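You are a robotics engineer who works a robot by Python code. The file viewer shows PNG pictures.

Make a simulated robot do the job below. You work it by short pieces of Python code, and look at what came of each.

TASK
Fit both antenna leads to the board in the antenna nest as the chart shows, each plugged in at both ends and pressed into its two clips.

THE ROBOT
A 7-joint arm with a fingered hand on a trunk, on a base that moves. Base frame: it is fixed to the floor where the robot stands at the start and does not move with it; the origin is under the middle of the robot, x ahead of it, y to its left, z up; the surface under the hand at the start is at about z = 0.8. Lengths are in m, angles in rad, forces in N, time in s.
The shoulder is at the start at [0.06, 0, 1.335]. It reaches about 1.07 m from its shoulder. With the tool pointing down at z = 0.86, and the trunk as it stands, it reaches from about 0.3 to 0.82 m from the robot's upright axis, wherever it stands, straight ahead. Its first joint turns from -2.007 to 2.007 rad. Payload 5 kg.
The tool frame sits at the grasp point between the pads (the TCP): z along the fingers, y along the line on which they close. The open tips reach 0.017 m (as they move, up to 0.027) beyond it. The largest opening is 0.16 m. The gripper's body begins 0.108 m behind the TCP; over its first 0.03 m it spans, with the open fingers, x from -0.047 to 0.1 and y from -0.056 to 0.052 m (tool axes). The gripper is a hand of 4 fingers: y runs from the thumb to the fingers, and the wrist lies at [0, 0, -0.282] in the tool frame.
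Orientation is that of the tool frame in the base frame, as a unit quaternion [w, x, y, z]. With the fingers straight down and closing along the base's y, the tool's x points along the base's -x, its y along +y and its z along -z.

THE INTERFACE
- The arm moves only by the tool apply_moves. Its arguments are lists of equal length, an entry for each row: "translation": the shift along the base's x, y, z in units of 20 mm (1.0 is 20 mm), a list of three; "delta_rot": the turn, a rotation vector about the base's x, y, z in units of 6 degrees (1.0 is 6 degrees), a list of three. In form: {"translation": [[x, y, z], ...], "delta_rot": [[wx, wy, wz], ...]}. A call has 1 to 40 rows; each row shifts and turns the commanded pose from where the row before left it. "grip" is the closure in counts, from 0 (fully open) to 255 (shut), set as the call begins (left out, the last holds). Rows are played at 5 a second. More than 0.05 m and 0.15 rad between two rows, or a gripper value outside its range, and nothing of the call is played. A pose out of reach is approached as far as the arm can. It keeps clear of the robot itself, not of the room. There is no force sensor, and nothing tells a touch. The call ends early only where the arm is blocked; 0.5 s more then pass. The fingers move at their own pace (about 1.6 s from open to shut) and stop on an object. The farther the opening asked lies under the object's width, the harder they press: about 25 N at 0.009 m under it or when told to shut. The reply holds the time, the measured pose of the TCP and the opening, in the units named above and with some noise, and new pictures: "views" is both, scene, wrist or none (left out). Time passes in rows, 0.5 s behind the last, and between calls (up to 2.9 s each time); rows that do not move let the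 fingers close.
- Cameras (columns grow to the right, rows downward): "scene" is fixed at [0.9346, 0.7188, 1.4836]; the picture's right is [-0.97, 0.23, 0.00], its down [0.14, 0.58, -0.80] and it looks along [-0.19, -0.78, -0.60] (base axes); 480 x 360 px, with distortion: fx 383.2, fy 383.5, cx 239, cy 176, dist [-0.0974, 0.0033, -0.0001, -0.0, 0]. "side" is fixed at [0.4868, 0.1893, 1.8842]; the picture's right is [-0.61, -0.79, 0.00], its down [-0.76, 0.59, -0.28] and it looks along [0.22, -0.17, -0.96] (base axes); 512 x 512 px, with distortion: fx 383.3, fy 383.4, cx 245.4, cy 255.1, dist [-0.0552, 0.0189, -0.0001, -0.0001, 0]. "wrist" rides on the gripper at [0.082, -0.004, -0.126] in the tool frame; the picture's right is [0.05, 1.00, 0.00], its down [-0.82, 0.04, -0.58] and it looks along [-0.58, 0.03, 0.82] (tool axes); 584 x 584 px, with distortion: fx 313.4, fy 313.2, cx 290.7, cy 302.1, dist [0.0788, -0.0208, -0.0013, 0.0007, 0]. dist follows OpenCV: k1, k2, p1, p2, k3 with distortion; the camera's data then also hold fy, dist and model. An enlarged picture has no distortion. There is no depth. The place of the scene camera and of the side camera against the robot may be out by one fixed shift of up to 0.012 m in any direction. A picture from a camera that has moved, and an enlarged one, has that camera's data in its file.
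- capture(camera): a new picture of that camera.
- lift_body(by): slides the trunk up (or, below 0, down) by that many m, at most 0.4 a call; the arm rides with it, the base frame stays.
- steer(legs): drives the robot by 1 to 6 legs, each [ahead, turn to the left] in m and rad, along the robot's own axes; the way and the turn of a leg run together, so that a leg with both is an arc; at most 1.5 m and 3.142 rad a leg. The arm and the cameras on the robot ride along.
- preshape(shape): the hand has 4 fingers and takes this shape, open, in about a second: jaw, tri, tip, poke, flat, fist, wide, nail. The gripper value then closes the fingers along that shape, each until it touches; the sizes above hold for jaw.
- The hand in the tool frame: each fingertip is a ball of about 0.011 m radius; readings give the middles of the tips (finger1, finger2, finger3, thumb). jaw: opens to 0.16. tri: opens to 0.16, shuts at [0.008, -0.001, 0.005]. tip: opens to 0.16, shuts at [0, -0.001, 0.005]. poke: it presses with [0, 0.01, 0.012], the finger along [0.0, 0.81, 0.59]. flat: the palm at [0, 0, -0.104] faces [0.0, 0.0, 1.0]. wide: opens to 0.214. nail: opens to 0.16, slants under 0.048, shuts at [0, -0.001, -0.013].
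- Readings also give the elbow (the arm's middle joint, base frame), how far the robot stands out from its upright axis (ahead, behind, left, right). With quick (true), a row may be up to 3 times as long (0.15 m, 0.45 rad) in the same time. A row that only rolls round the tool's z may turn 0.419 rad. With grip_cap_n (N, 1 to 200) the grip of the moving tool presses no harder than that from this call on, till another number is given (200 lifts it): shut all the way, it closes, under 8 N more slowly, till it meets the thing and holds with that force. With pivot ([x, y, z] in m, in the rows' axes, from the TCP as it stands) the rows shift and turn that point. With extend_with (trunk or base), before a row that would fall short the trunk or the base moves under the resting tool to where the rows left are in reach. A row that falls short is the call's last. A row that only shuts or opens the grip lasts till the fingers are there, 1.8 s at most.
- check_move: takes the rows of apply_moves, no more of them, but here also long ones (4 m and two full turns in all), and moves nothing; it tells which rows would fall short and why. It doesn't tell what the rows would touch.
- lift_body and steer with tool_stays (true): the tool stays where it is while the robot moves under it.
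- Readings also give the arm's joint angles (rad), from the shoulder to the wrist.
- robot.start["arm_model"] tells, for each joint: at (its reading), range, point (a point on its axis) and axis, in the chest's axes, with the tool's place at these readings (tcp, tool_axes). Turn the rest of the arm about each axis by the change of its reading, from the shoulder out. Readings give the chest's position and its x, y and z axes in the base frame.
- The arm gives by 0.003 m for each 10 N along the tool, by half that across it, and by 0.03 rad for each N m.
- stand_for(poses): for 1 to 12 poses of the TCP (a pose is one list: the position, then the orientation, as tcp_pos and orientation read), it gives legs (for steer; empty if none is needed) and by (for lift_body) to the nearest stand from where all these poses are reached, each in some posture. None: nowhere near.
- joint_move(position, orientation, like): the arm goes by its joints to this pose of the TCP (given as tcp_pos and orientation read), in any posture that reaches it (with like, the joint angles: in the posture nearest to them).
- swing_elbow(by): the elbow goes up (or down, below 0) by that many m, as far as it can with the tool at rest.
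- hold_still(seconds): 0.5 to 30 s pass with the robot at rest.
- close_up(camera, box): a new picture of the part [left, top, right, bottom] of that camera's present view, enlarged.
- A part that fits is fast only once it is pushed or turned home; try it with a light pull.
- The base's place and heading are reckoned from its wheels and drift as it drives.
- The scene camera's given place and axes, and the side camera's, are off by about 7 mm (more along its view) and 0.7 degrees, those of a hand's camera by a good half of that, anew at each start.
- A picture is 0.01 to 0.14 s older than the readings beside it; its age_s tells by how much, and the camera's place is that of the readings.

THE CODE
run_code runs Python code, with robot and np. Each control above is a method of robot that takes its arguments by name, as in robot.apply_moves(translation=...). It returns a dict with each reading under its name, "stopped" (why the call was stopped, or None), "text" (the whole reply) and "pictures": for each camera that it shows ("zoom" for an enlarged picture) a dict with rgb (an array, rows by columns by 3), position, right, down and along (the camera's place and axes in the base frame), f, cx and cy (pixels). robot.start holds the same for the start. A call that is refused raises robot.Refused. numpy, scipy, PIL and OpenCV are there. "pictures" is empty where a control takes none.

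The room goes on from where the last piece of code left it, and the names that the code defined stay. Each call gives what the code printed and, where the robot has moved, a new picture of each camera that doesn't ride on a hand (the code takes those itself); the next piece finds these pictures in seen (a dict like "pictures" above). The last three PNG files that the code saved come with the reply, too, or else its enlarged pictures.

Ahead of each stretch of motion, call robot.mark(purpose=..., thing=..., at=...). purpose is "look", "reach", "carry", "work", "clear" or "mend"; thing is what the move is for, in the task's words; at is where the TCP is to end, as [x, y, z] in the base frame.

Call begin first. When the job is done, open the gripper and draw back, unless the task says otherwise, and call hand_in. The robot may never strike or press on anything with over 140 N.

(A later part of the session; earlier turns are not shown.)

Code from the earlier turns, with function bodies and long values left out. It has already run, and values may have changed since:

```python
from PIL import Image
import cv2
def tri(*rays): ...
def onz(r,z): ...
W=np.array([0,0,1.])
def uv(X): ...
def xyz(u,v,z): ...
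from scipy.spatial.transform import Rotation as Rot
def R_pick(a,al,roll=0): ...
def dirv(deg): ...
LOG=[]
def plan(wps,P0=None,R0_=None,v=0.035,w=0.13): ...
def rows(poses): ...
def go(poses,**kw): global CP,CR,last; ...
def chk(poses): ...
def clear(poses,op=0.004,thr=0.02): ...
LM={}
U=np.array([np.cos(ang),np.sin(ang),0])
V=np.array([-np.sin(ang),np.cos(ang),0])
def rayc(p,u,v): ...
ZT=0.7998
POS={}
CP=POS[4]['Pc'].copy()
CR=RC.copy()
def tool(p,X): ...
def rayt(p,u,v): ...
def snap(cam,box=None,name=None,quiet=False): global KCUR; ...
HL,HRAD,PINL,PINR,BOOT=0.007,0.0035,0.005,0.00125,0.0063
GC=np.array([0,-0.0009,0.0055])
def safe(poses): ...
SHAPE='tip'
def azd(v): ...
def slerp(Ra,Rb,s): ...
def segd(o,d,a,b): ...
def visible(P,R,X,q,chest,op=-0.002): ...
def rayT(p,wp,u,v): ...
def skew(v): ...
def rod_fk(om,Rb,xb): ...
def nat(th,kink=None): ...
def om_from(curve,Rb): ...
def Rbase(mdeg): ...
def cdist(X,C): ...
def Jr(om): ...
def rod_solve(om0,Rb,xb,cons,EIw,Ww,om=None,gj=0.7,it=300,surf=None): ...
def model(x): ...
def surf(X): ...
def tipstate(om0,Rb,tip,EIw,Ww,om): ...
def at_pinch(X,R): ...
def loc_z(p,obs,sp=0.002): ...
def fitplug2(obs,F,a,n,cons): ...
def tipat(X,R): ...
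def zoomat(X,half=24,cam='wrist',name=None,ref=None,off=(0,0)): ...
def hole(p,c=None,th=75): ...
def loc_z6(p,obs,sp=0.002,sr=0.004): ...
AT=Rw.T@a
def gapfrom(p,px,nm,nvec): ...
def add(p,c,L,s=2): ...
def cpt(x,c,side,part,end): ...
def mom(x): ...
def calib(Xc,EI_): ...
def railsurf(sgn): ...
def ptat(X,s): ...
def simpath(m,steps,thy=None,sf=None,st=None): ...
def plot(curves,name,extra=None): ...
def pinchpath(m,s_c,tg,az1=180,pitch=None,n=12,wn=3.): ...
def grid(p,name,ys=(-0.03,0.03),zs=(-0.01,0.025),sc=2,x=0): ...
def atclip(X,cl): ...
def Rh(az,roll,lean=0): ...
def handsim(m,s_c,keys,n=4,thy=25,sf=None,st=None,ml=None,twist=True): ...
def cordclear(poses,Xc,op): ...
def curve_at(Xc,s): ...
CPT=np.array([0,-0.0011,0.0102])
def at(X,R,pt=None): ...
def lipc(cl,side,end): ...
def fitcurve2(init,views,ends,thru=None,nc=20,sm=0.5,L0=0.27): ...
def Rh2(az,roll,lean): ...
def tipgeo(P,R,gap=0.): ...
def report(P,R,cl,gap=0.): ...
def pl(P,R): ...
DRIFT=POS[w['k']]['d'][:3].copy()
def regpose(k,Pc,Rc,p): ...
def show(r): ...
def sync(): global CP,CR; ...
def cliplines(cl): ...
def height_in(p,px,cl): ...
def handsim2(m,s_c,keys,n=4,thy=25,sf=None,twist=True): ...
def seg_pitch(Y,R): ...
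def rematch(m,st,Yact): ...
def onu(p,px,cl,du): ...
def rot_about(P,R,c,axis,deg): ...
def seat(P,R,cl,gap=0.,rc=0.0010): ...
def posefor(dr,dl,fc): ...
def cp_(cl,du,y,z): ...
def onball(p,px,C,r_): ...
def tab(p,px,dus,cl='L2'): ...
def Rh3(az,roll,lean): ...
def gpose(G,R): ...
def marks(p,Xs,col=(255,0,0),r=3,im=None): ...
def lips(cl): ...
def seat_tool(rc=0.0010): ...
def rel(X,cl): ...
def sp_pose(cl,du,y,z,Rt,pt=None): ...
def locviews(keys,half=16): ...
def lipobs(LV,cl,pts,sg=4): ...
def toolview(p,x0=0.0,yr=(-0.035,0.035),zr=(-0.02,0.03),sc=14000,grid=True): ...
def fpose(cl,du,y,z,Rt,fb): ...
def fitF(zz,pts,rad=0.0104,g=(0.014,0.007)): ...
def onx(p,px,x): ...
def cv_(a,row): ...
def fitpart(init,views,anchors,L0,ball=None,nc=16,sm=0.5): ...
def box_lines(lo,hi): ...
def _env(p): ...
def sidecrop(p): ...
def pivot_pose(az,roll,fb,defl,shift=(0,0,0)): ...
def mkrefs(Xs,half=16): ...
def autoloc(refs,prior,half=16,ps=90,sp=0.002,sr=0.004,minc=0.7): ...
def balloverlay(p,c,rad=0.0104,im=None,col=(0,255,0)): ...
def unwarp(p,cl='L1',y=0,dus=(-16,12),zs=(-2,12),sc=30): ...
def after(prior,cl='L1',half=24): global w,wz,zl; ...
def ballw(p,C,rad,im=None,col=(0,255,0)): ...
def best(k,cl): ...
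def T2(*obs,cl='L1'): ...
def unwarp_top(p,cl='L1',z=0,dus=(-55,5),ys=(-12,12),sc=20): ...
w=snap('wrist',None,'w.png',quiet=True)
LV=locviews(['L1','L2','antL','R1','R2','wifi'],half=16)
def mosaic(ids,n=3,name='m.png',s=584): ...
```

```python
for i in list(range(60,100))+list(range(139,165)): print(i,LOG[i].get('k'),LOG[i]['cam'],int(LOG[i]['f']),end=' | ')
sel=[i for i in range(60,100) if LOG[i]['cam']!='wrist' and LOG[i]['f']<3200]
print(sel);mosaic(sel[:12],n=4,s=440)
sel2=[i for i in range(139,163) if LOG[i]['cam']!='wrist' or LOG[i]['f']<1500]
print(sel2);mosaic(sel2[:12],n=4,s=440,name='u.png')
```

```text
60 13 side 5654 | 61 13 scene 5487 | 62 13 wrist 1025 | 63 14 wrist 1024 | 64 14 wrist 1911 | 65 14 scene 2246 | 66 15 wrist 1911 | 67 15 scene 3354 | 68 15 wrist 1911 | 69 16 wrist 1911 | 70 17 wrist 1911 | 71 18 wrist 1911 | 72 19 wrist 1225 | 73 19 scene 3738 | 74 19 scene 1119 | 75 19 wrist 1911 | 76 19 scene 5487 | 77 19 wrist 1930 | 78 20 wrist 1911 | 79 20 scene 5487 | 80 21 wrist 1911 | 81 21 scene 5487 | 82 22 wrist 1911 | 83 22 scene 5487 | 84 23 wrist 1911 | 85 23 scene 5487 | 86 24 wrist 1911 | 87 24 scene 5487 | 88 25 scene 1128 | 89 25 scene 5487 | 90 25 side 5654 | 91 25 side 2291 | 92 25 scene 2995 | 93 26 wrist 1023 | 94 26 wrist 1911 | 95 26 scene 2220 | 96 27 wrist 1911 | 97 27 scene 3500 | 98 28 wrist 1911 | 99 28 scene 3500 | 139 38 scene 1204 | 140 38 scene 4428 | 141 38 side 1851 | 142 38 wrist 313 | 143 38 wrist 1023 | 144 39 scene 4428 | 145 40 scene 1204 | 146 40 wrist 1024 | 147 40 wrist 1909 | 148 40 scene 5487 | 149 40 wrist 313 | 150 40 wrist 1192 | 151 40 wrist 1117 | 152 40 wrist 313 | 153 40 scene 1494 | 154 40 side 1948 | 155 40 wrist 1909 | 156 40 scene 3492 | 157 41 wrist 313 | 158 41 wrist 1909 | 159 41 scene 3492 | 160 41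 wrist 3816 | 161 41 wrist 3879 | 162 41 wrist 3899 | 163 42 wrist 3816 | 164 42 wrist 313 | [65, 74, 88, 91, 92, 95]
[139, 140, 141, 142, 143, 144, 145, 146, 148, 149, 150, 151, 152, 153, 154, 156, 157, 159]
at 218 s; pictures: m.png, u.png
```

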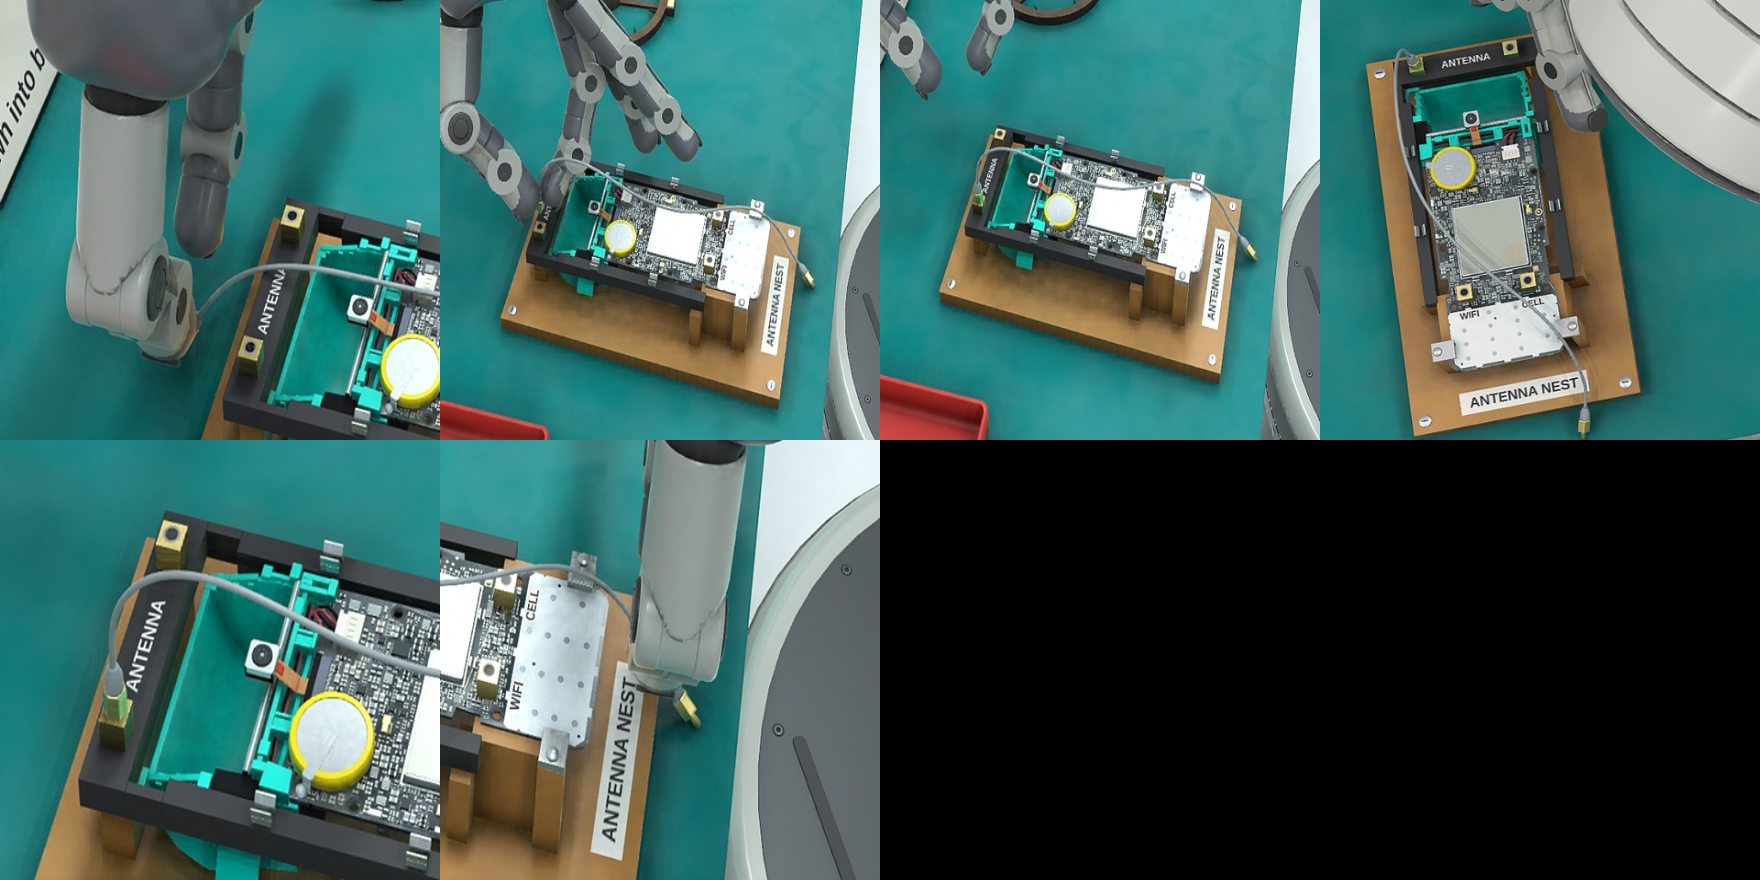

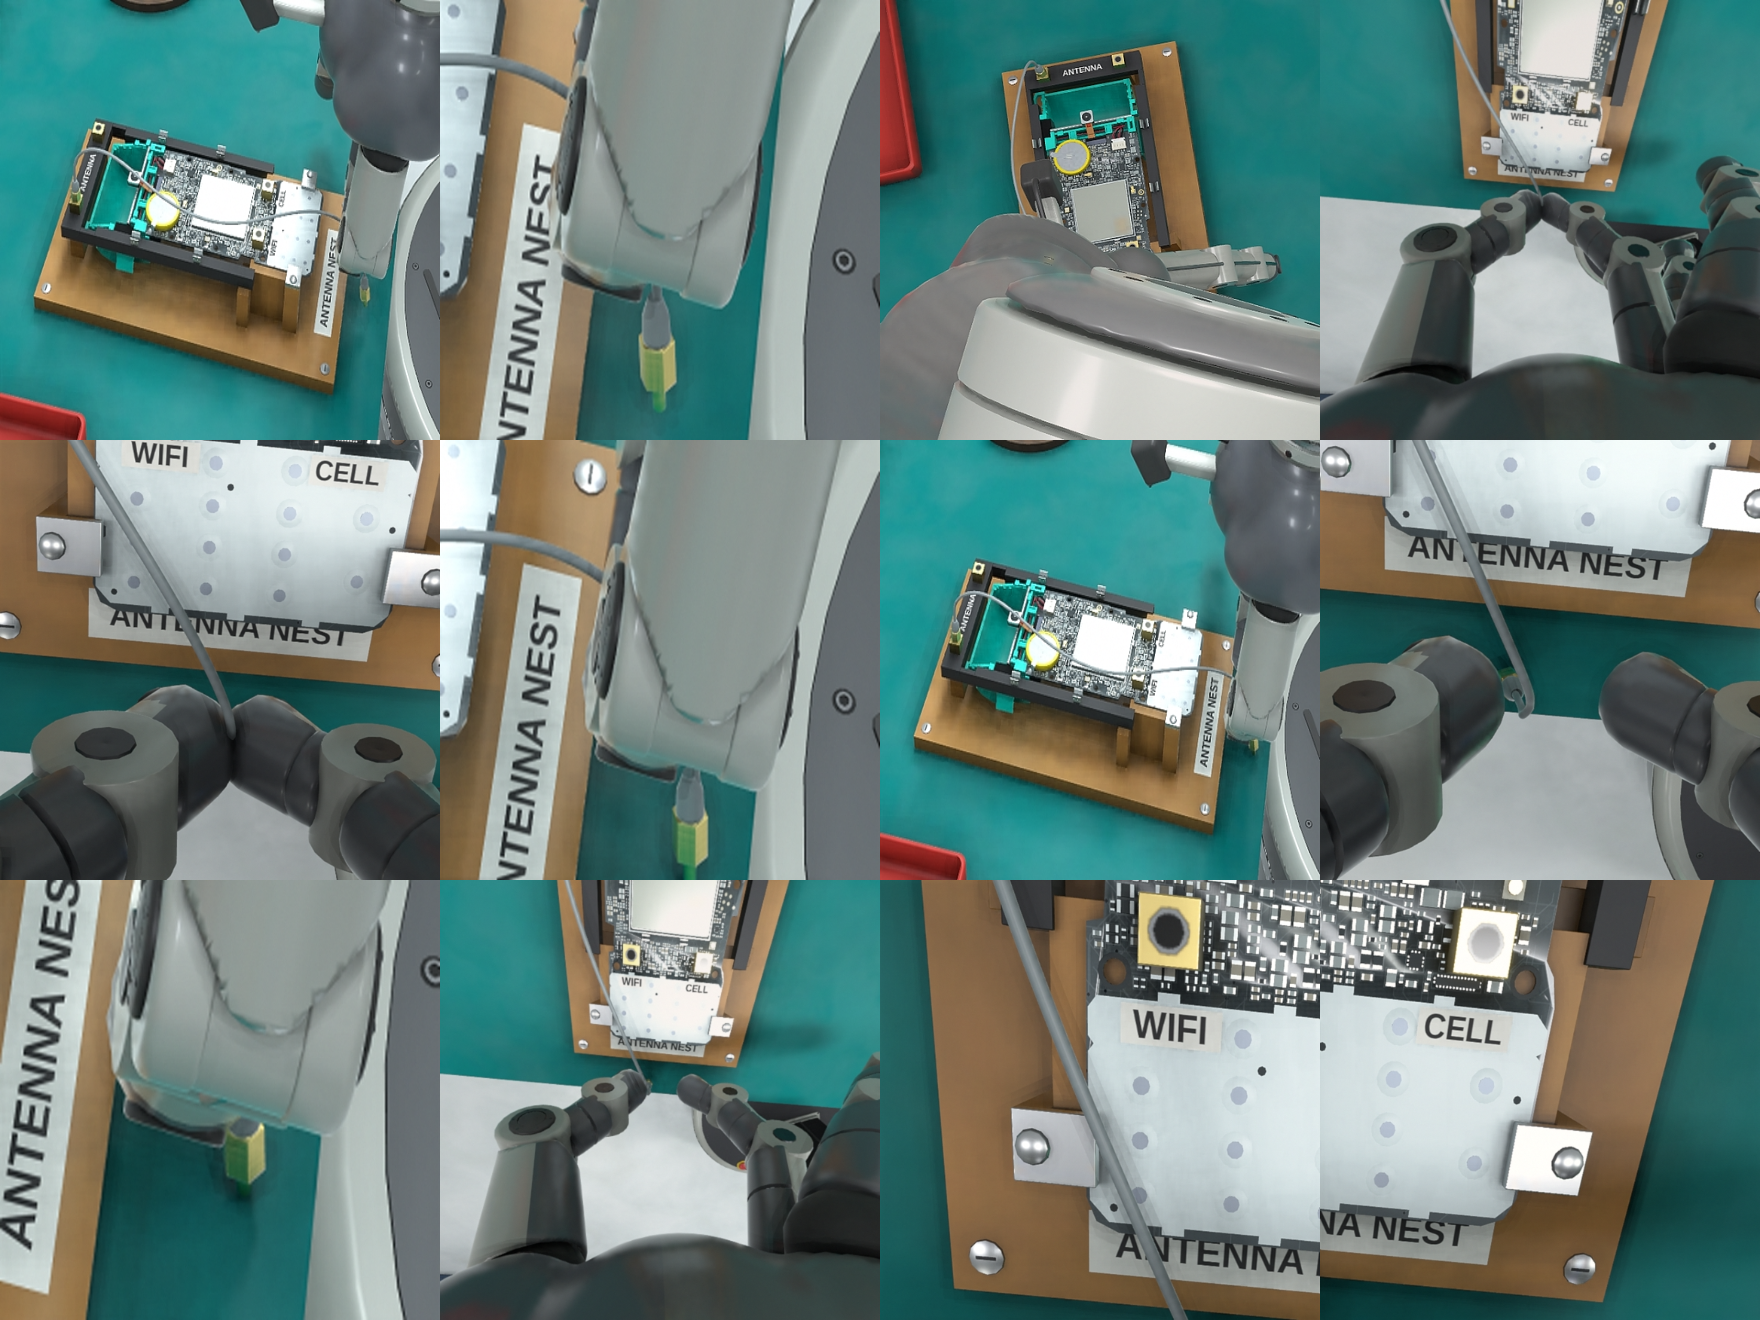

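```python
sd=snap('side',None,None,quiet=True);sn=snap('scene',None,None,quiet=True)
Xb=0.5*(LM['b2tip']+LM['b2boot'])
b_s=zoomat(Xb,16,'side',ref=sd);b_c=zoomat(Xb,16,'scene',ref=sn)
for px in [(253,185),(392,165),(88,214),(227,190)]:
    print(px,uv(onz(rayc(sd,*px),ZT)).round(3))
print('top',uv(tri(rayc(sd,241,91),rayc(sn,116,80))[0]).round(3),uv(tri(rayc(sd,397,65),rayc(sn,182,41))[0]).round(3))
b3=snap('scene',[215,95,335,185],None,quiet=True)
mosaic([marks(b_s,[LM['b2tip'],LM['b2boot']]),marks(b_c,[LM['b2tip'],LM['b2boot']]),b3['rgb']],s=584)
print(b_s['rgb'].shape,b_c['rgb'].shape,SHAPE)
```

```text
(253, 185) [ 0.278 -0.291  0.8  ]
(392, 165) [ 0.264 -0.741  0.8  ]
(88, 214) [0.28  0.224 0.8  ]
(227, 190) [ 0.277 -0.209  0.8  ]
top [ 0.415 -0.277  1.09 ] [ 0.42  -0.704  1.066]
(512, 512, 3) (358, 480, 3) tip
at 218 s; pictures: m.png
```

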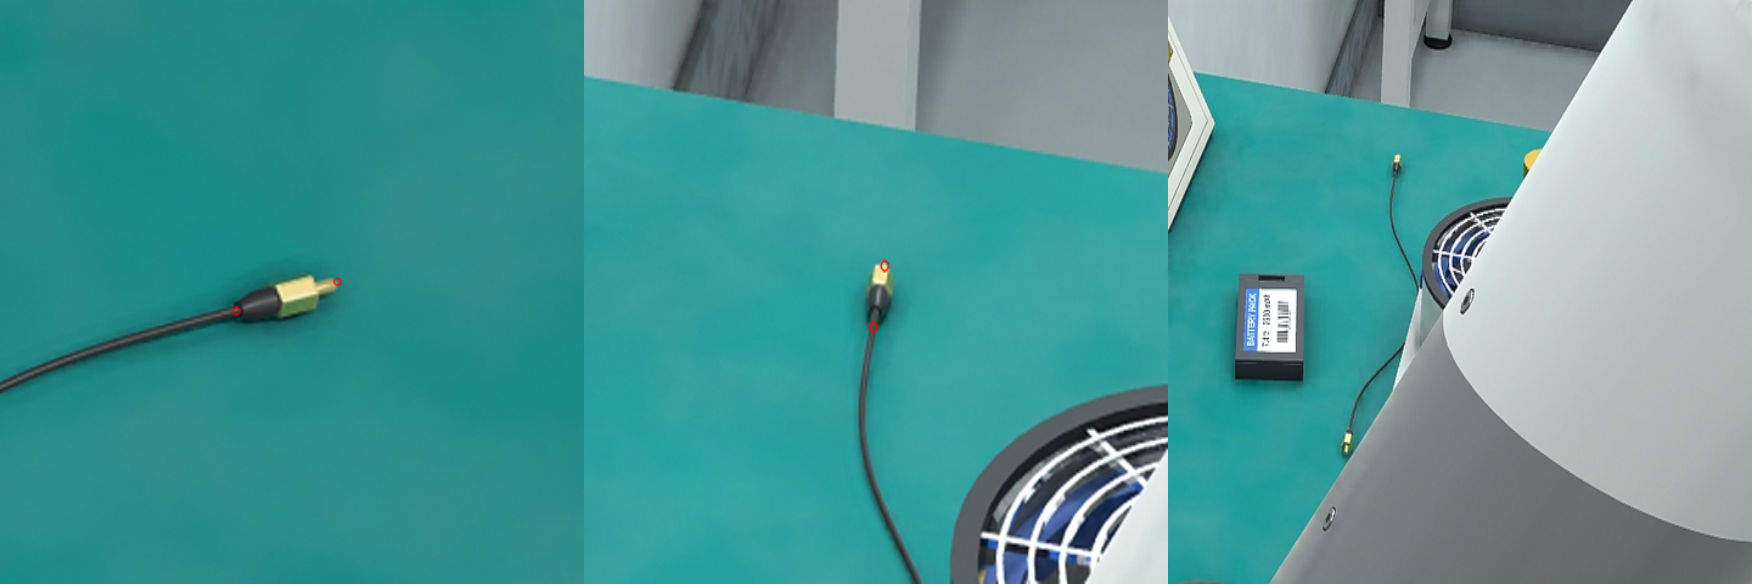

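```python
k_=512/584
Hx=onz(rayc(b_s,297*k_,295*k_),0.8025);Tp=onz(rayc(b_s,338*k_,283*k_),0.8025);Bt=onz(rayc(b_s,238*k_,311*k_),0.8025)
print(uv(Hx),uv(Tp),uv(Bt));d_=uv(Bt)-uv(Tp);azb=np.degrees(np.arctan2(d_[1],d_[0]));print(azb)
from scipy.interpolate import CubicSpline,PchipInterpolator
def flow(wps,v=0.042,wmax=0.13,ease=(True,True),P0=None,R0_=None):
    """smooth path through (P,R) waypoints, eased at the ends"""
    Ps=np.array([CP if P0 is None else P0]+[a[0] for a in wps]);Rs=[CR if R0_ is None else R0_]+[a[1] for a in wps]
    an=[np.linalg.norm(Rot.from_matrix(b@a.T).as_rotvec()) for a,b in zip(Rs[:-1],Rs[1:])]
    vs=[a[2] if len(a)>2 else v for a in wps]
    seg=np.maximum(np.linalg.norm(np.diff(Ps,axis=0),axis=1)/vs,np.array(an)/wmax);t=np.r_[0,np.cumsum(seg)]
    sp=PchipInterpolator(t,Ps)
    n=int(np.ceil(t[-1]+0.6*ease[0]+0.9*ease[1]))
    st=np.ones(n)
    if ease[0] and n>2: st[0]=0.5
    if ease[1] and n>3: st[-1]=0.35;st[-2]=0.75
    ts=np.cumsum(st)/st.sum()*t[-1];out=[]
    for s in ts:
        i=min(np.searchsorted(t,s-1e-9)-1,len(seg)-1);out.append((sp(min(s,t[-1])),slerp(Rs[i],Rs[i+1],(s-t[i])/seg[i])))
    T,D=rows(out) if P0 is None else ([[0,0,0]],[[0,0,0]])
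    print('flow',len(out),'max step',round(np.linalg.norm(T,axis=1).max()*0.02,3),round(np.radians(np.linalg.norm(D,axis=1).max()*6),3))
    return out
Rb=R_pick(dirv(azb),0)
Ra=slerp(CR,Rb,0.08);Rm=slerp(CR,Rb,0.35);Rm2=slerp(CR,Rb,0.9)
ps=flow([(xyz(0.063,0.05,0.93),Ra,0.03),(xyz(0.07,-0.06,0.99),Rm),(xyz(0.10,-0.55,0.99),Rm2),(xyz(uv(Hx)[0]-0.002,uv(Hx)[1],0.90),Rb)])
clear(ps,0.012,0.03);chk(ps)
ps2=plan([(Hx+W*(0.797-0.8025),Rb)],P0=ps[-1][0],R0_=ps[-1][1])
chk(ps+ps2)
```

```text
[ 0.1286 -0.7049  0.8025] [ 0.1294 -0.7129  0.8025] [ 0.1276 -0.6935  0.8025]
95.35408143431106
flow 23 max step 0.043 0.125
clear {}
every row is in reach
fingertips at the last pose, as now bent (base frame): [[0.698, -0.482, 0.915], [0.585, -0.469, 0.894], [0.675, -0.537, 0.915], [0.553, -0.456, 0.896]]
every row is in reach
fingertips at the last pose, as now bent (base frame): [[0.699, -0.483, 0.812], [0.587, -0.47, 0.791], [0.676, -0.538, 0.812], [0.555, -0.457, 0.793]]
at 218 s; pictures: scene, side
```

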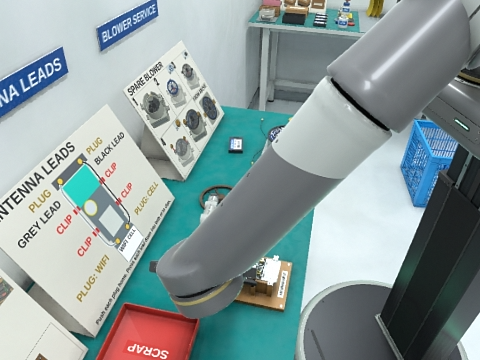

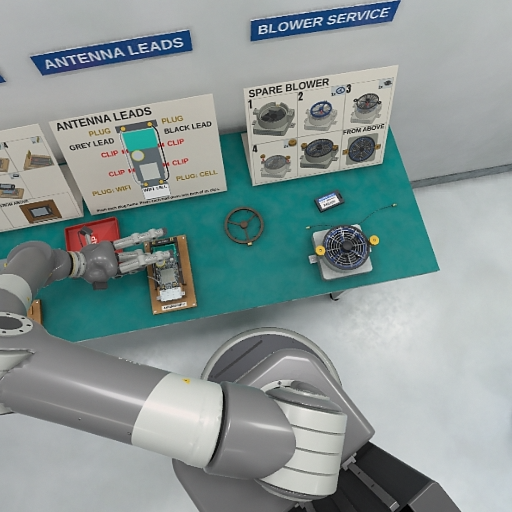

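```python
ps=flow([(xyz(0.063,0.05,0.93),slerp(CR,Rb,0.08),0.03),(xyz(0.066,0.02,0.975),slerp(CR,Rb,0.25),0.035)])
Hov=Hx+W*(0.834-0.8025)-U*0.002
robot.mark(purpose='clear',thing='grey lead',at=[float(x) for x in ps[-1][0]-DRIFT])
go(ps,grip_cap_n=200)
robot.mark(purpose='reach',thing='black lead, first plug',at=[float(x) for x in Hx-DRIFT])
last=robot.preshape(shape='nail');SHAPE='nail'
ps=flow([(xyz(0.075,-0.15,0.99),slerp(CR,Rb,0.3)),(xyz(0.10,-0.56,0.975),slerp(CR,Rb,0.92)),(xyz(0.124,-0.695,0.90),Rb),(Hov,Rb,0.025)])
clear(ps,0.02,0.03);safe(ps)
go(ps,grip=229)
w=snap('wrist',None,'w.png')
wz=zoomat(Hx,40,name='wz.png')
```

```text
flow 5 max step 0.027 0.124
t 219.5 stopped None uv [0.0634 0.022  0.9754] err mm [-1.4  3.   0.4] deg [-0.18  0.11  0.35]
 open 0.0117 tips [[0.0299, 0.125, -0.0157], [0.0, 0.016, 0.0066], [-0.0301, 0.1236, -0.0149], [0.0001, -0.0191, 0.0035]] q [-0.679, 0.929, -0.419, 1.827, -0.478, 0.853, 1.84] elbow [-0.19  0.08  1.54]
flow 22 max step 0.049 0.09
clear {('f1', 'chart2'): (0.0289, 21), ('f3', 'chart2'): (0.0284, 21)}
rows 22 net turn 71.4
t 225.4 stopped None uv [ 0.1258 -0.7048  0.833 ] err mm [-0.6  0.5 -1. ] deg [ 0.16 -0.03  0.24]
 open 0.0167 tips [[0.0297, 0.125, -0.0141], [0.0003, 0.0188, -0.0118], [-0.0301, 0.1236, -0.0149], [0.0, -0.0216, -0.0144]] q [1.367, 1.384, 0.218, 0.997, -0.545, 0.923, -0.993] elbow [-0.1  -0.51  1.37]
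pose 92 reading-chain [-0.6  0.5 -1. ] cam-chain [-2.   1.9 -0.8] [ 0.16 -0.03  0.24]
w.png wrist id 566 f 313.4 c 290.7 302.1
at 225 s; pictures: scene, side, w.png, wz.png
```

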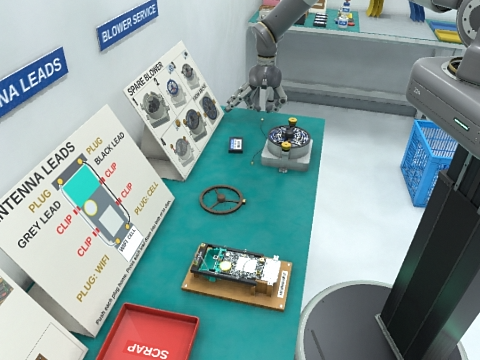

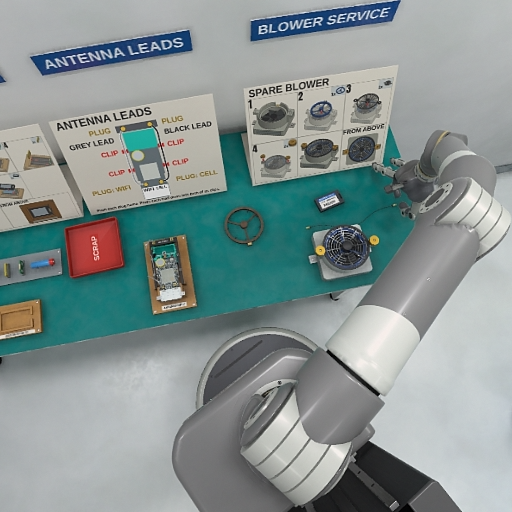

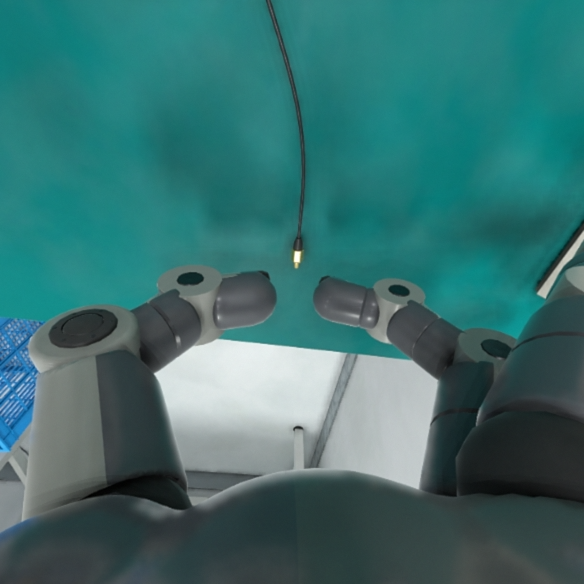

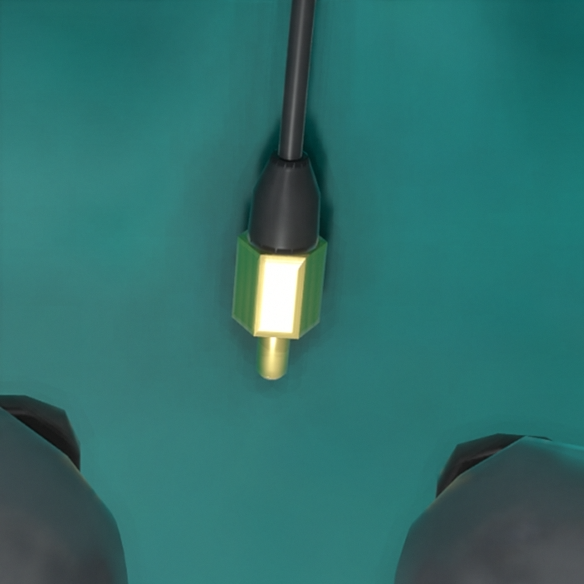

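```python
tf=np.array([onz(rayc(wz,*a),0.8055) for a in [(258,256),(306,258),(298,338),(254,335)]])
print([tool(wz,x).round(4).tolist() for x in tf],np.linalg.norm(tf[0]-tf[3]),np.linalg.norm(tf[1]-tf[2]))
Hx2=tf.mean(0)-W*0.003
tp=onz(rayc(wz,271,372),0.8025);bt=onz(rayc(wz,291,158),0.8025)
print('hex',uv(Hx2),tool(wz,Hx2),'len',np.linalg.norm(tp-bt),'dir tool',tool(wz,bt)-tool(wz,tp))
for a in [(537,293),(584,221)]: print(uv(onz(rayc(w,*a),ZT)))
p=LOG[27];tf0=np.array([onz(rayc(p,*a),0.8055) for a in [(281,281),(333,284),(315,357),(272,353)]]);print('grey pre-close',tool(p,tf0.mean(0)-W*0.003),POS[5]['Pc'],POS[5]['P'],POS[6]['Pc'])
g1=snap('scene',[180,225,290,305],None,quiet=True);g2=snap('side',[125,220,210,320],None,quiet=True)
Image.fromarray(np.hstack([cv2.resize(g1['rgb'],None,fx=2,fy=2,interpolation=cv2.INTER_CUBIC)[:716],cv2.resize(g2['rgb'],(716,716),interpolation=cv2.INTER_CUBIC)])).save('m.png')
```

```text
[[0.004, -0.0002, 0.0282], [0.004, 0.0034, 0.0282], [-0.0029, 0.0033, 0.0281], [-0.0028, -0.0002, 0.0281]] 0.006812079821307357 0.006920380466406888
hex [ 0.1274 -0.704   0.8025] [0.0005 0.0016 0.0312] len 0.018530560618713072 dir tool [0.0185 0.0004 0.    ]
[ 0.2759 -0.7111  0.7998]
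[ 0.2725 -0.6662  0.7998]
grey pre-close [ 0.0009 -0.0003 -0.0059] [0.6908 0.1307 0.7958] [0.6908 0.1311 0.7965] [0.6908 0.1307 0.7958]
at 225 s; pictures: m.png
```

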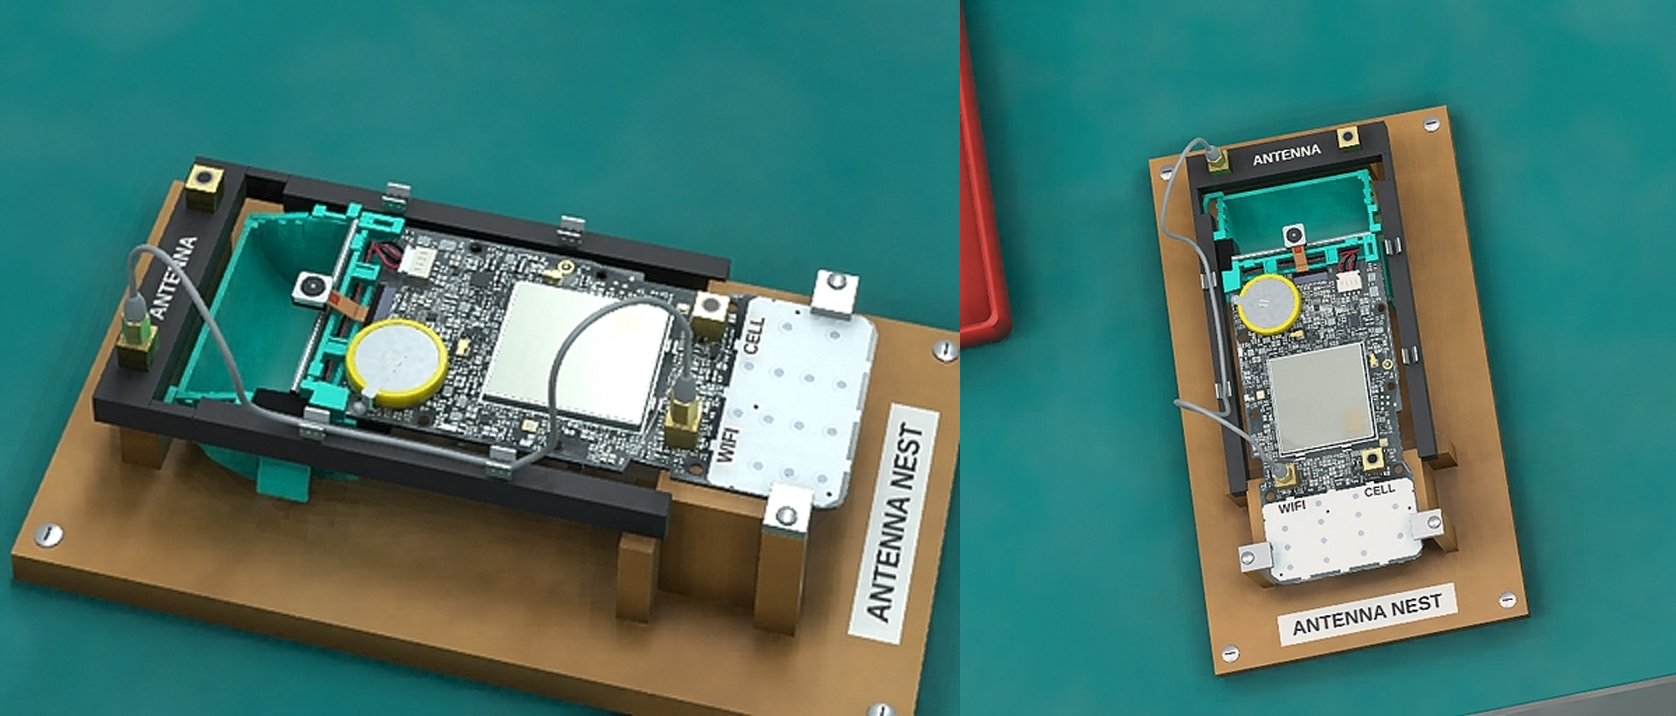

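```python
Pg=CP+CR@np.array([-0.0001,0.0023,0]);Pg[2]=0.7960
Rg=Rot.from_rotvec(W*np.radians(-1.0)).as_matrix()@CR
ps=plan([(Pg+W*0.008,Rg,0.015),(Pg+W*0.002,Rg,0.006),(Pg,Rg)])
clear(ps,0.02,0.02)
go(ps)
w=snap('wrist',None,None,quiet=True)
wz=snap('wrist',[243,225,339,321],None)
mosaic([wz,LOG[27]],n=2)
```

```text
clear {('nails', 'table'): (-0.002, 4), ('thtip', 'table'): (-0.0023, 4), ('ftip', 'table'): (-0.001, 4), ('f1', 'table'): (-0.0023, 4), ('f1', 'chart2'): (0.008, 4), ('f3', 'table'): (-0.0023, 4), ('th', 'table'): (0.0041, 4), ('f2', 'table'): (0.0055, 4), ('f3', 'chart2'): (0.0141, 4)}
t 226.6 stopped None uv [ 0.128  -0.7055  0.7984] err mm [-1.1 -0.2  2.4] deg [-0.32  0.06 -0.  ]
 open 0.0171 tips [[0.0297, 0.125, -0.0141], [0.0004, 0.0181, -0.0122], [-0.0301, 0.1236, -0.0149], [0.0, -0.0216, -0.0144]] q [1.351, 1.47, 0.206, 0.915, -0.538, 0.908, -0.976] elbow [-0.1  -0.51  1.33]
pose 93 reading-chain [-1.1 -0.2  2.4] cam-chain [-3.7  0.2  2.6] [-0.32  0.06 -0.  ]
None wrist id 571 f 1909.6 c 290.2 468.0
at 227 s; pictures: scene, side, m.png
```

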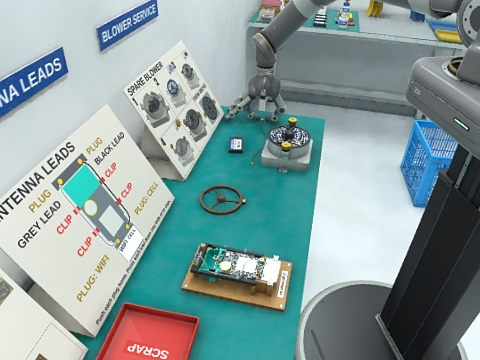

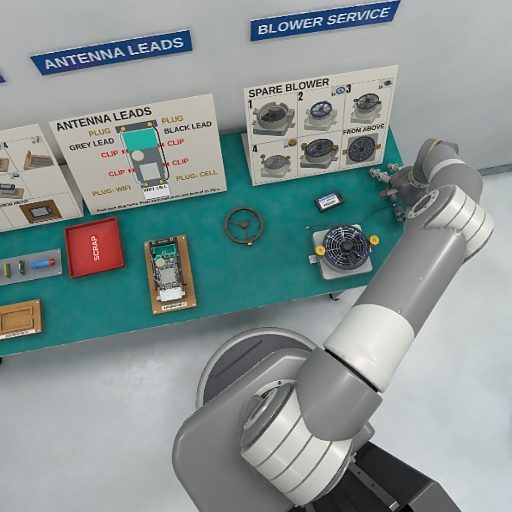

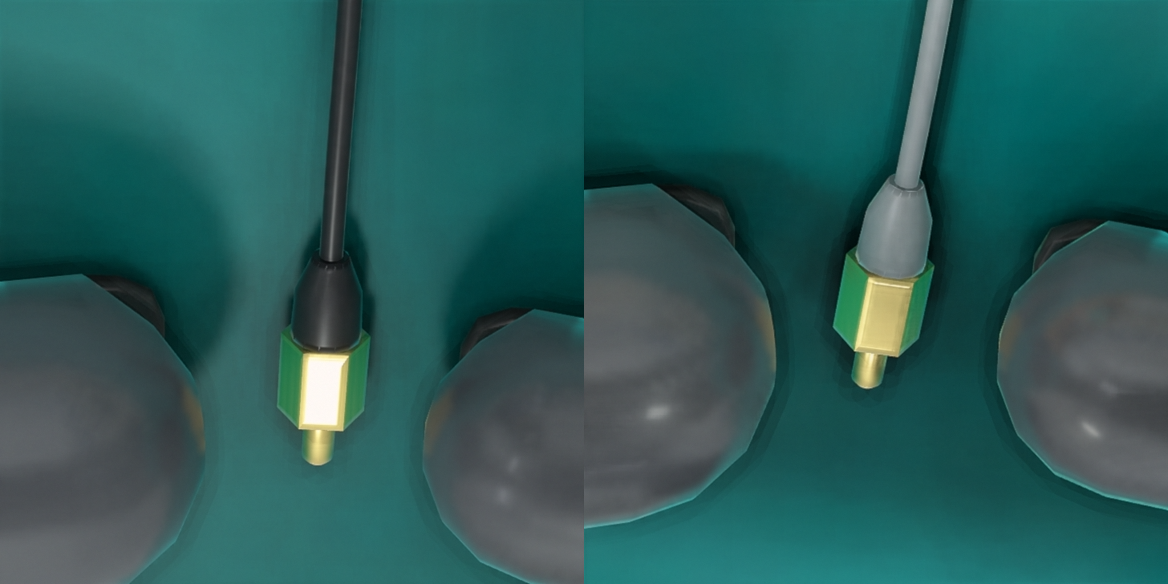

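```python
def hexdepth(p,pts):
    rs=[rayt(p,*a) for a in pts];out=[]
    for z in np.arange(-0.013,-0.003,0.002):
        X=np.array([o+d*(z-o[2])/d[2] for o,d in rs]);out.append((round(z+0.003,4),(X.mean(0)[:2]*1e3).round(1).tolist(),round(np.linalg.norm(X[0]-X[1])*1e3,2)))
    print(out)
hexdepth(wz,[(278,372),(369,374)]);hexdepth(LOG[27],[(255,288),(343,296)])
hexdepth(wz,[(301,352),(348,355),(343,431),(299,428)]);hexdepth(LOG[27],[(284,277),(329,281),(315,357),(272,352)])
```

```text
[(np.float64(-0.01), [6.9, 0.2], np.float64(6.7)), (np.float64(-0.008), [5.6, 0.3], np.float64(6.81)), (np.float64(-0.006), [4.4, 0.4], np.float64(6.92)), (np.float64(-0.004), [3.1, 0.5], np.float64(7.03)), (np.float64(-0.002), [1.8, 0.6], np.float64(7.15))]
[(np.float64(-0.01), [6.0, -0.6], np.float64(6.53)), (np.float64(-0.008), [4.7, -0.5], np.float64(6.64)), (np.float64(-0.006), [3.5, -0.5], np.float64(6.75)), (np.float64(-0.004), [2.2, -0.4], np.float64(6.86)), (np.float64(-0.002), [0.9, -0.3], np.float64(6.97))]
[(np.float64(-0.01), [5.2, 0.3], np.float64(3.44)), (np.float64(-0.008), [3.9, 0.4], np.float64(3.5)), (np.float64(-0.006), [2.6, 0.5], np.float64(3.56)), (np.float64(-0.004), [1.3, 0.6], np.float64(3.62)), (np.float64(-0.002), [0.0, 0.6], np.float64(3.68))]
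[(np.float64(-0.01), [3.8, -0.4], np.float64(3.32)), (np.float64(-0.008), [2.5, -0.3], np.float64(3.38)), (np.float64(-0.006), [1.1, -0.3], np.float64(3.43)), (np.float64(-0.004), [-0.2, -0.2], np.float64(3.49)), (np.float64(-0.002), [-1.5, -0.1], np.float64(3.55))]
at 227 s; pictures: none, as the robot has not moved
```

```python
go([(CP.copy(),CR.copy())],grip=255,grip_cap_n=5)
wa=snap('wrist',[243,225,339,321],None,quiet=True)
robot.mark(purpose='carry',thing='black lead',at=[float(x) for x in xyz(0.124,0.0,1.085)-DRIFT])
go(plan([(CP+W*0.04,CR,0.008)]))
w=snap('wrist',None,None,quiet=True)
wz=snap('wrist',[243,225,339,321],None,quiet=True)
mosaic([wa,wz,w],n=3)
```

```text
t 227.3 stopped None uv [ 0.1296 -0.706   0.7986] err mm [ 0.1 -1.3  2.6] deg [-0.32  0.06 -0.  ]
 open 0.005 tips [[0.0297, 0.125, -0.0141], [0.0002, 0.0116, -0.0121], [-0.0301, 0.1236, -0.0149], [-0.0003, -0.0151, -0.0141]] q [1.351, 1.47, 0.206, 0.915, -0.538, 0.906, -0.974] elbow [-0.1  -0.51  1.33]
pose 94 reading-chain [ 0.1 -1.3  2.6] cam-chain [-3.2  0.1  2.8] [-0.32  0.06 -0.  ]
t 228.9 stopped None uv [ 0.129  -0.704   0.8372] err mm [0.5 0.7 1.2] deg [ 0.16 -0.03  0.16]
 open 0.0 tips [[0.0305, 0.1011, 0.0009], [0.0003, 0.01, -0.0119], [-0.0301, 0.1018, 0.0006], [0.0, -0.0132, -0.0142]] q [1.368, 1.4, 0.232, 0.977, -0.567, 0.93, -0.965] elbow [-0.1  -0.51  1.37]
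pose 95 reading-chain [0.5 0.7 1.2] cam-chain [-1.   0.9  1.5] [ 0.16 -0.03  0.16]
at 229 s; pictures: scene, side, m.png
```

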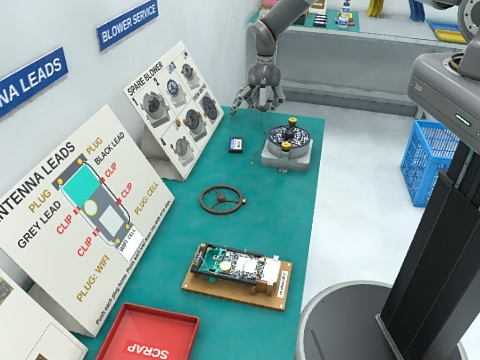

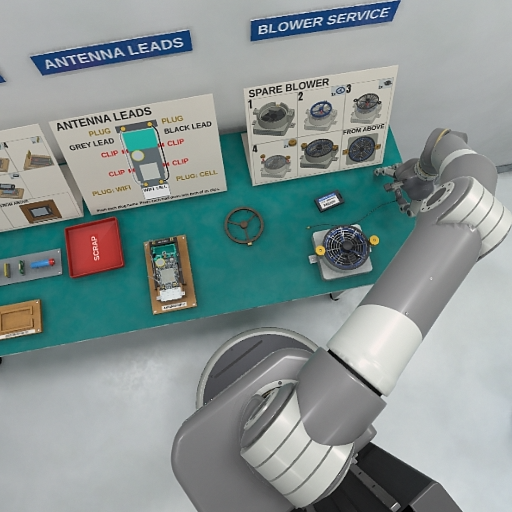

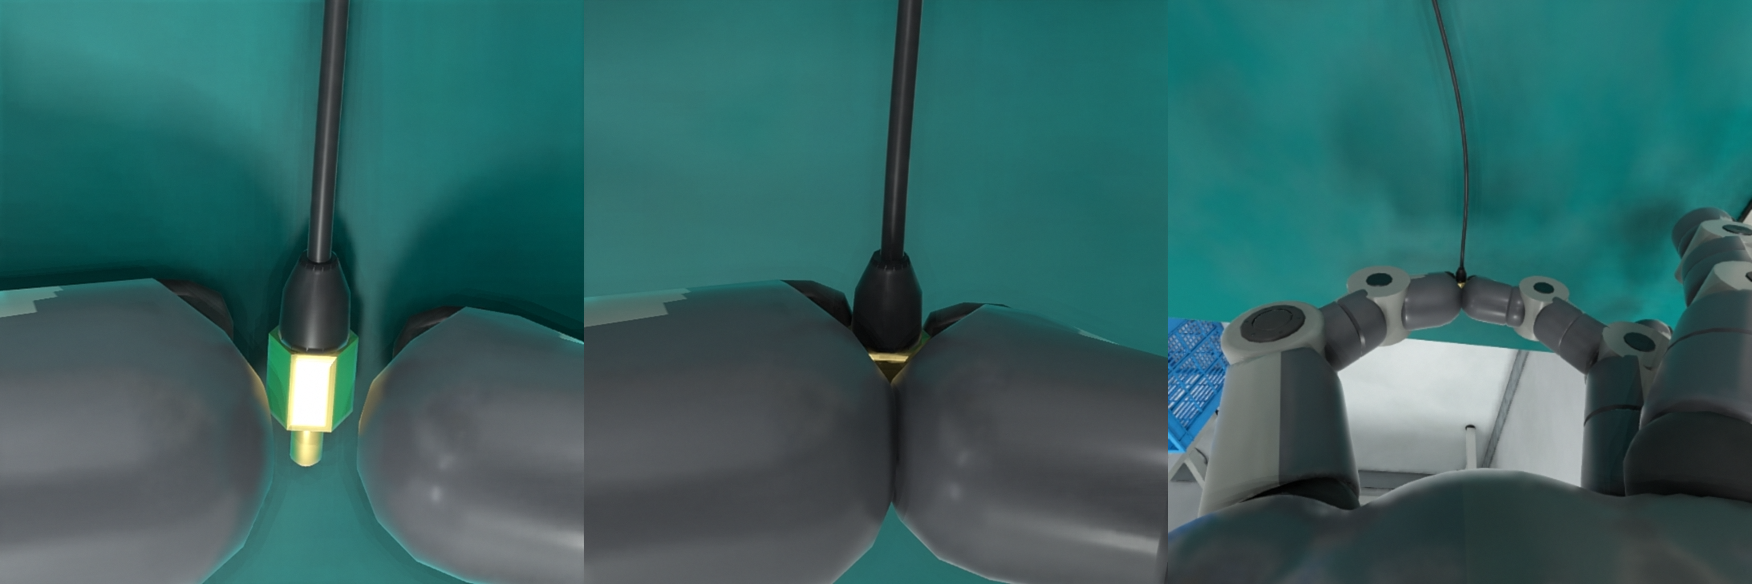

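```python
R0v=R_pick(dirv(0),0);Rc_=CR.copy()
ps=flow([(xyz(0.131,-0.685,0.90),Rc_,0.03),(xyz(0.132,-0.62,1.0),Rc_,0.035),(xyz(0.13,-0.49,1.095),R_pick(dirv(85),0),0.035),(xyz(0.125,-0.25,1.105),R_pick(dirv(40),0),0.035),(xyz(0.122,-0.05,1.095),R_pick(dirv(4),0),0.03),(xyz(0.12,0.0,1.088),R0v,0.02)])
clear(ps,0.001,0.03);safe(ps)
go(ps)
c1=snap('scene',[120,120,320,320],None,quiet=True);c2=snap('side',[100,170,230,300],None,quiet=True);w=snap('wrist',None,None,quiet=True)
Image.fromarray(np.hstack([cv2.resize(p['rgb'],(int(p['rgb'].shape[1]*584/p['rgb'].shape[0]),584)) for p in (c1,c2,w)])).save('m.png');print(c1['rgb'].shape)
```

```text
flow 28 max step 0.037 0.113
clear {}
rows 28 net turn 94.4
t 234.9 stopped None uv [ 0.1187 -0.0004  1.0902] err mm [-1.4  0.3  2.2] deg [-0.25 -0.06  0.39]
 open 0.0 tips [[0.0309, 0.1005, 0.0018], [0.0003, 0.01, -0.0119], [-0.0302, 0.1004, 0.0019], [-0.0001, -0.0117, -0.014]] q [0.056, 0.553, 0.023, 1.897, -0.234, 0.805, 1.796] elbow [-0.13 -0.12  1.65]
pose 96 reading-chain [-1.4  0.3  2.2] cam-chain [-1.8  1.3  2. ] [-0.25 -0.06  0.39]
(358, 480, 3)
at 235 s; pictures: scene, side, m.png
```

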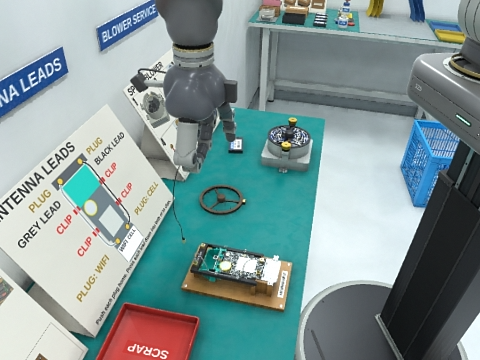

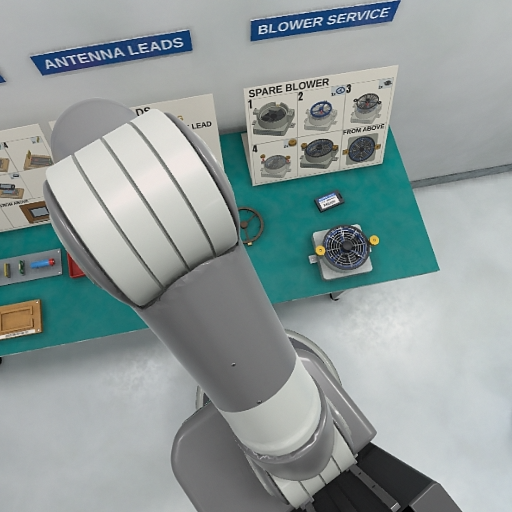

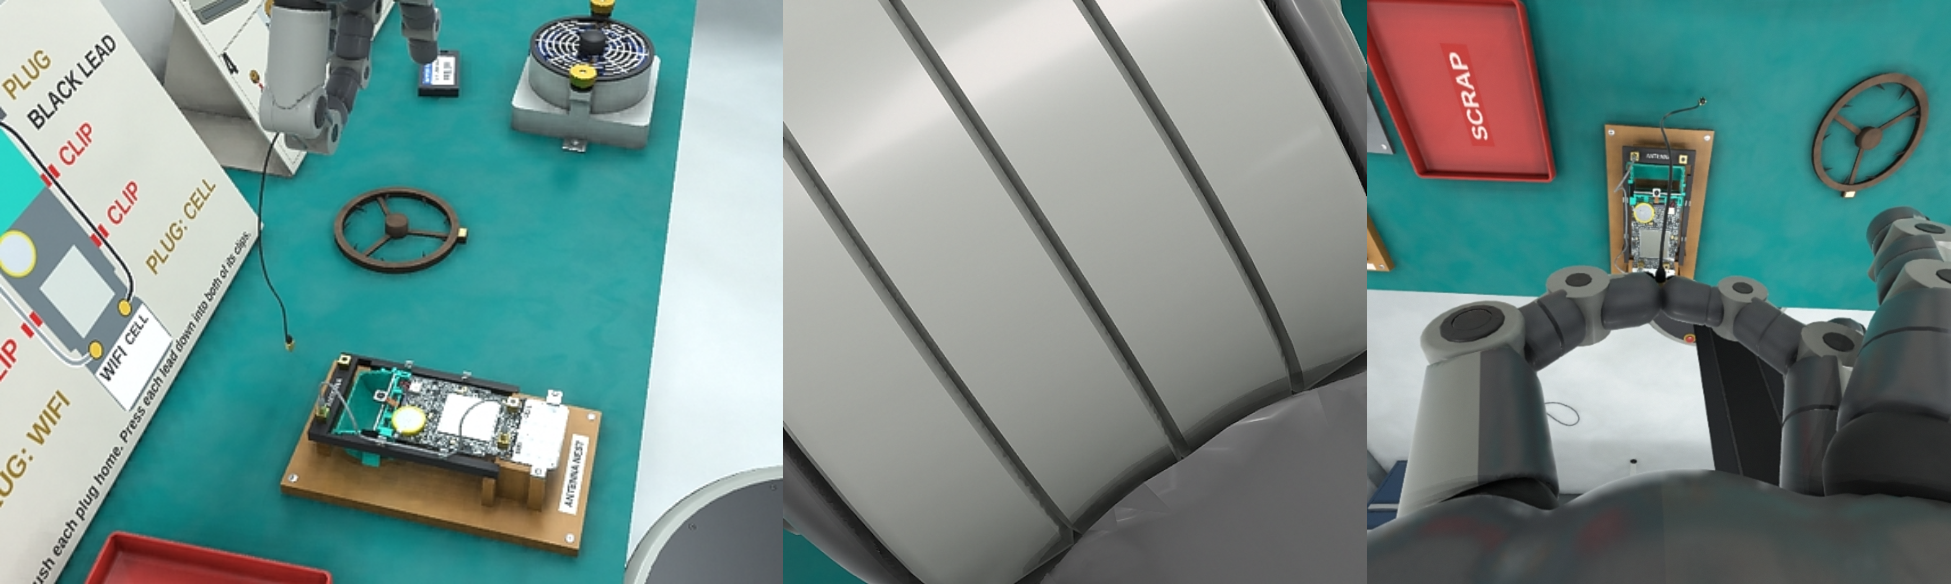

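```python
c1=snap('scene',[130,165,240,255],None);w1=snap('wrist',[255,80,375,200],None)
w2=snap('wrist',[235,140,375,280],None)
Image.fromarray(np.hstack([cv2.resize(c1['rgb'],None,fx=2,fy=2,interpolation=cv2.INTER_CUBIC),np.vstack([w1['rgb'],np.zeros((132,584,3),np.uint8)])])).save('m.png')
mosaic([45,46,47,48,49,55],name='u.png',s=500)
```

```text
None scene id 578 f 1509.4 c 455.3 43.6
None wrist id 579 f 1545.2 c 174.2 1069.1
None wrist id 580 f 1314.5 c 232.8 671.1
at 237 s; pictures: m.png, u.png
```

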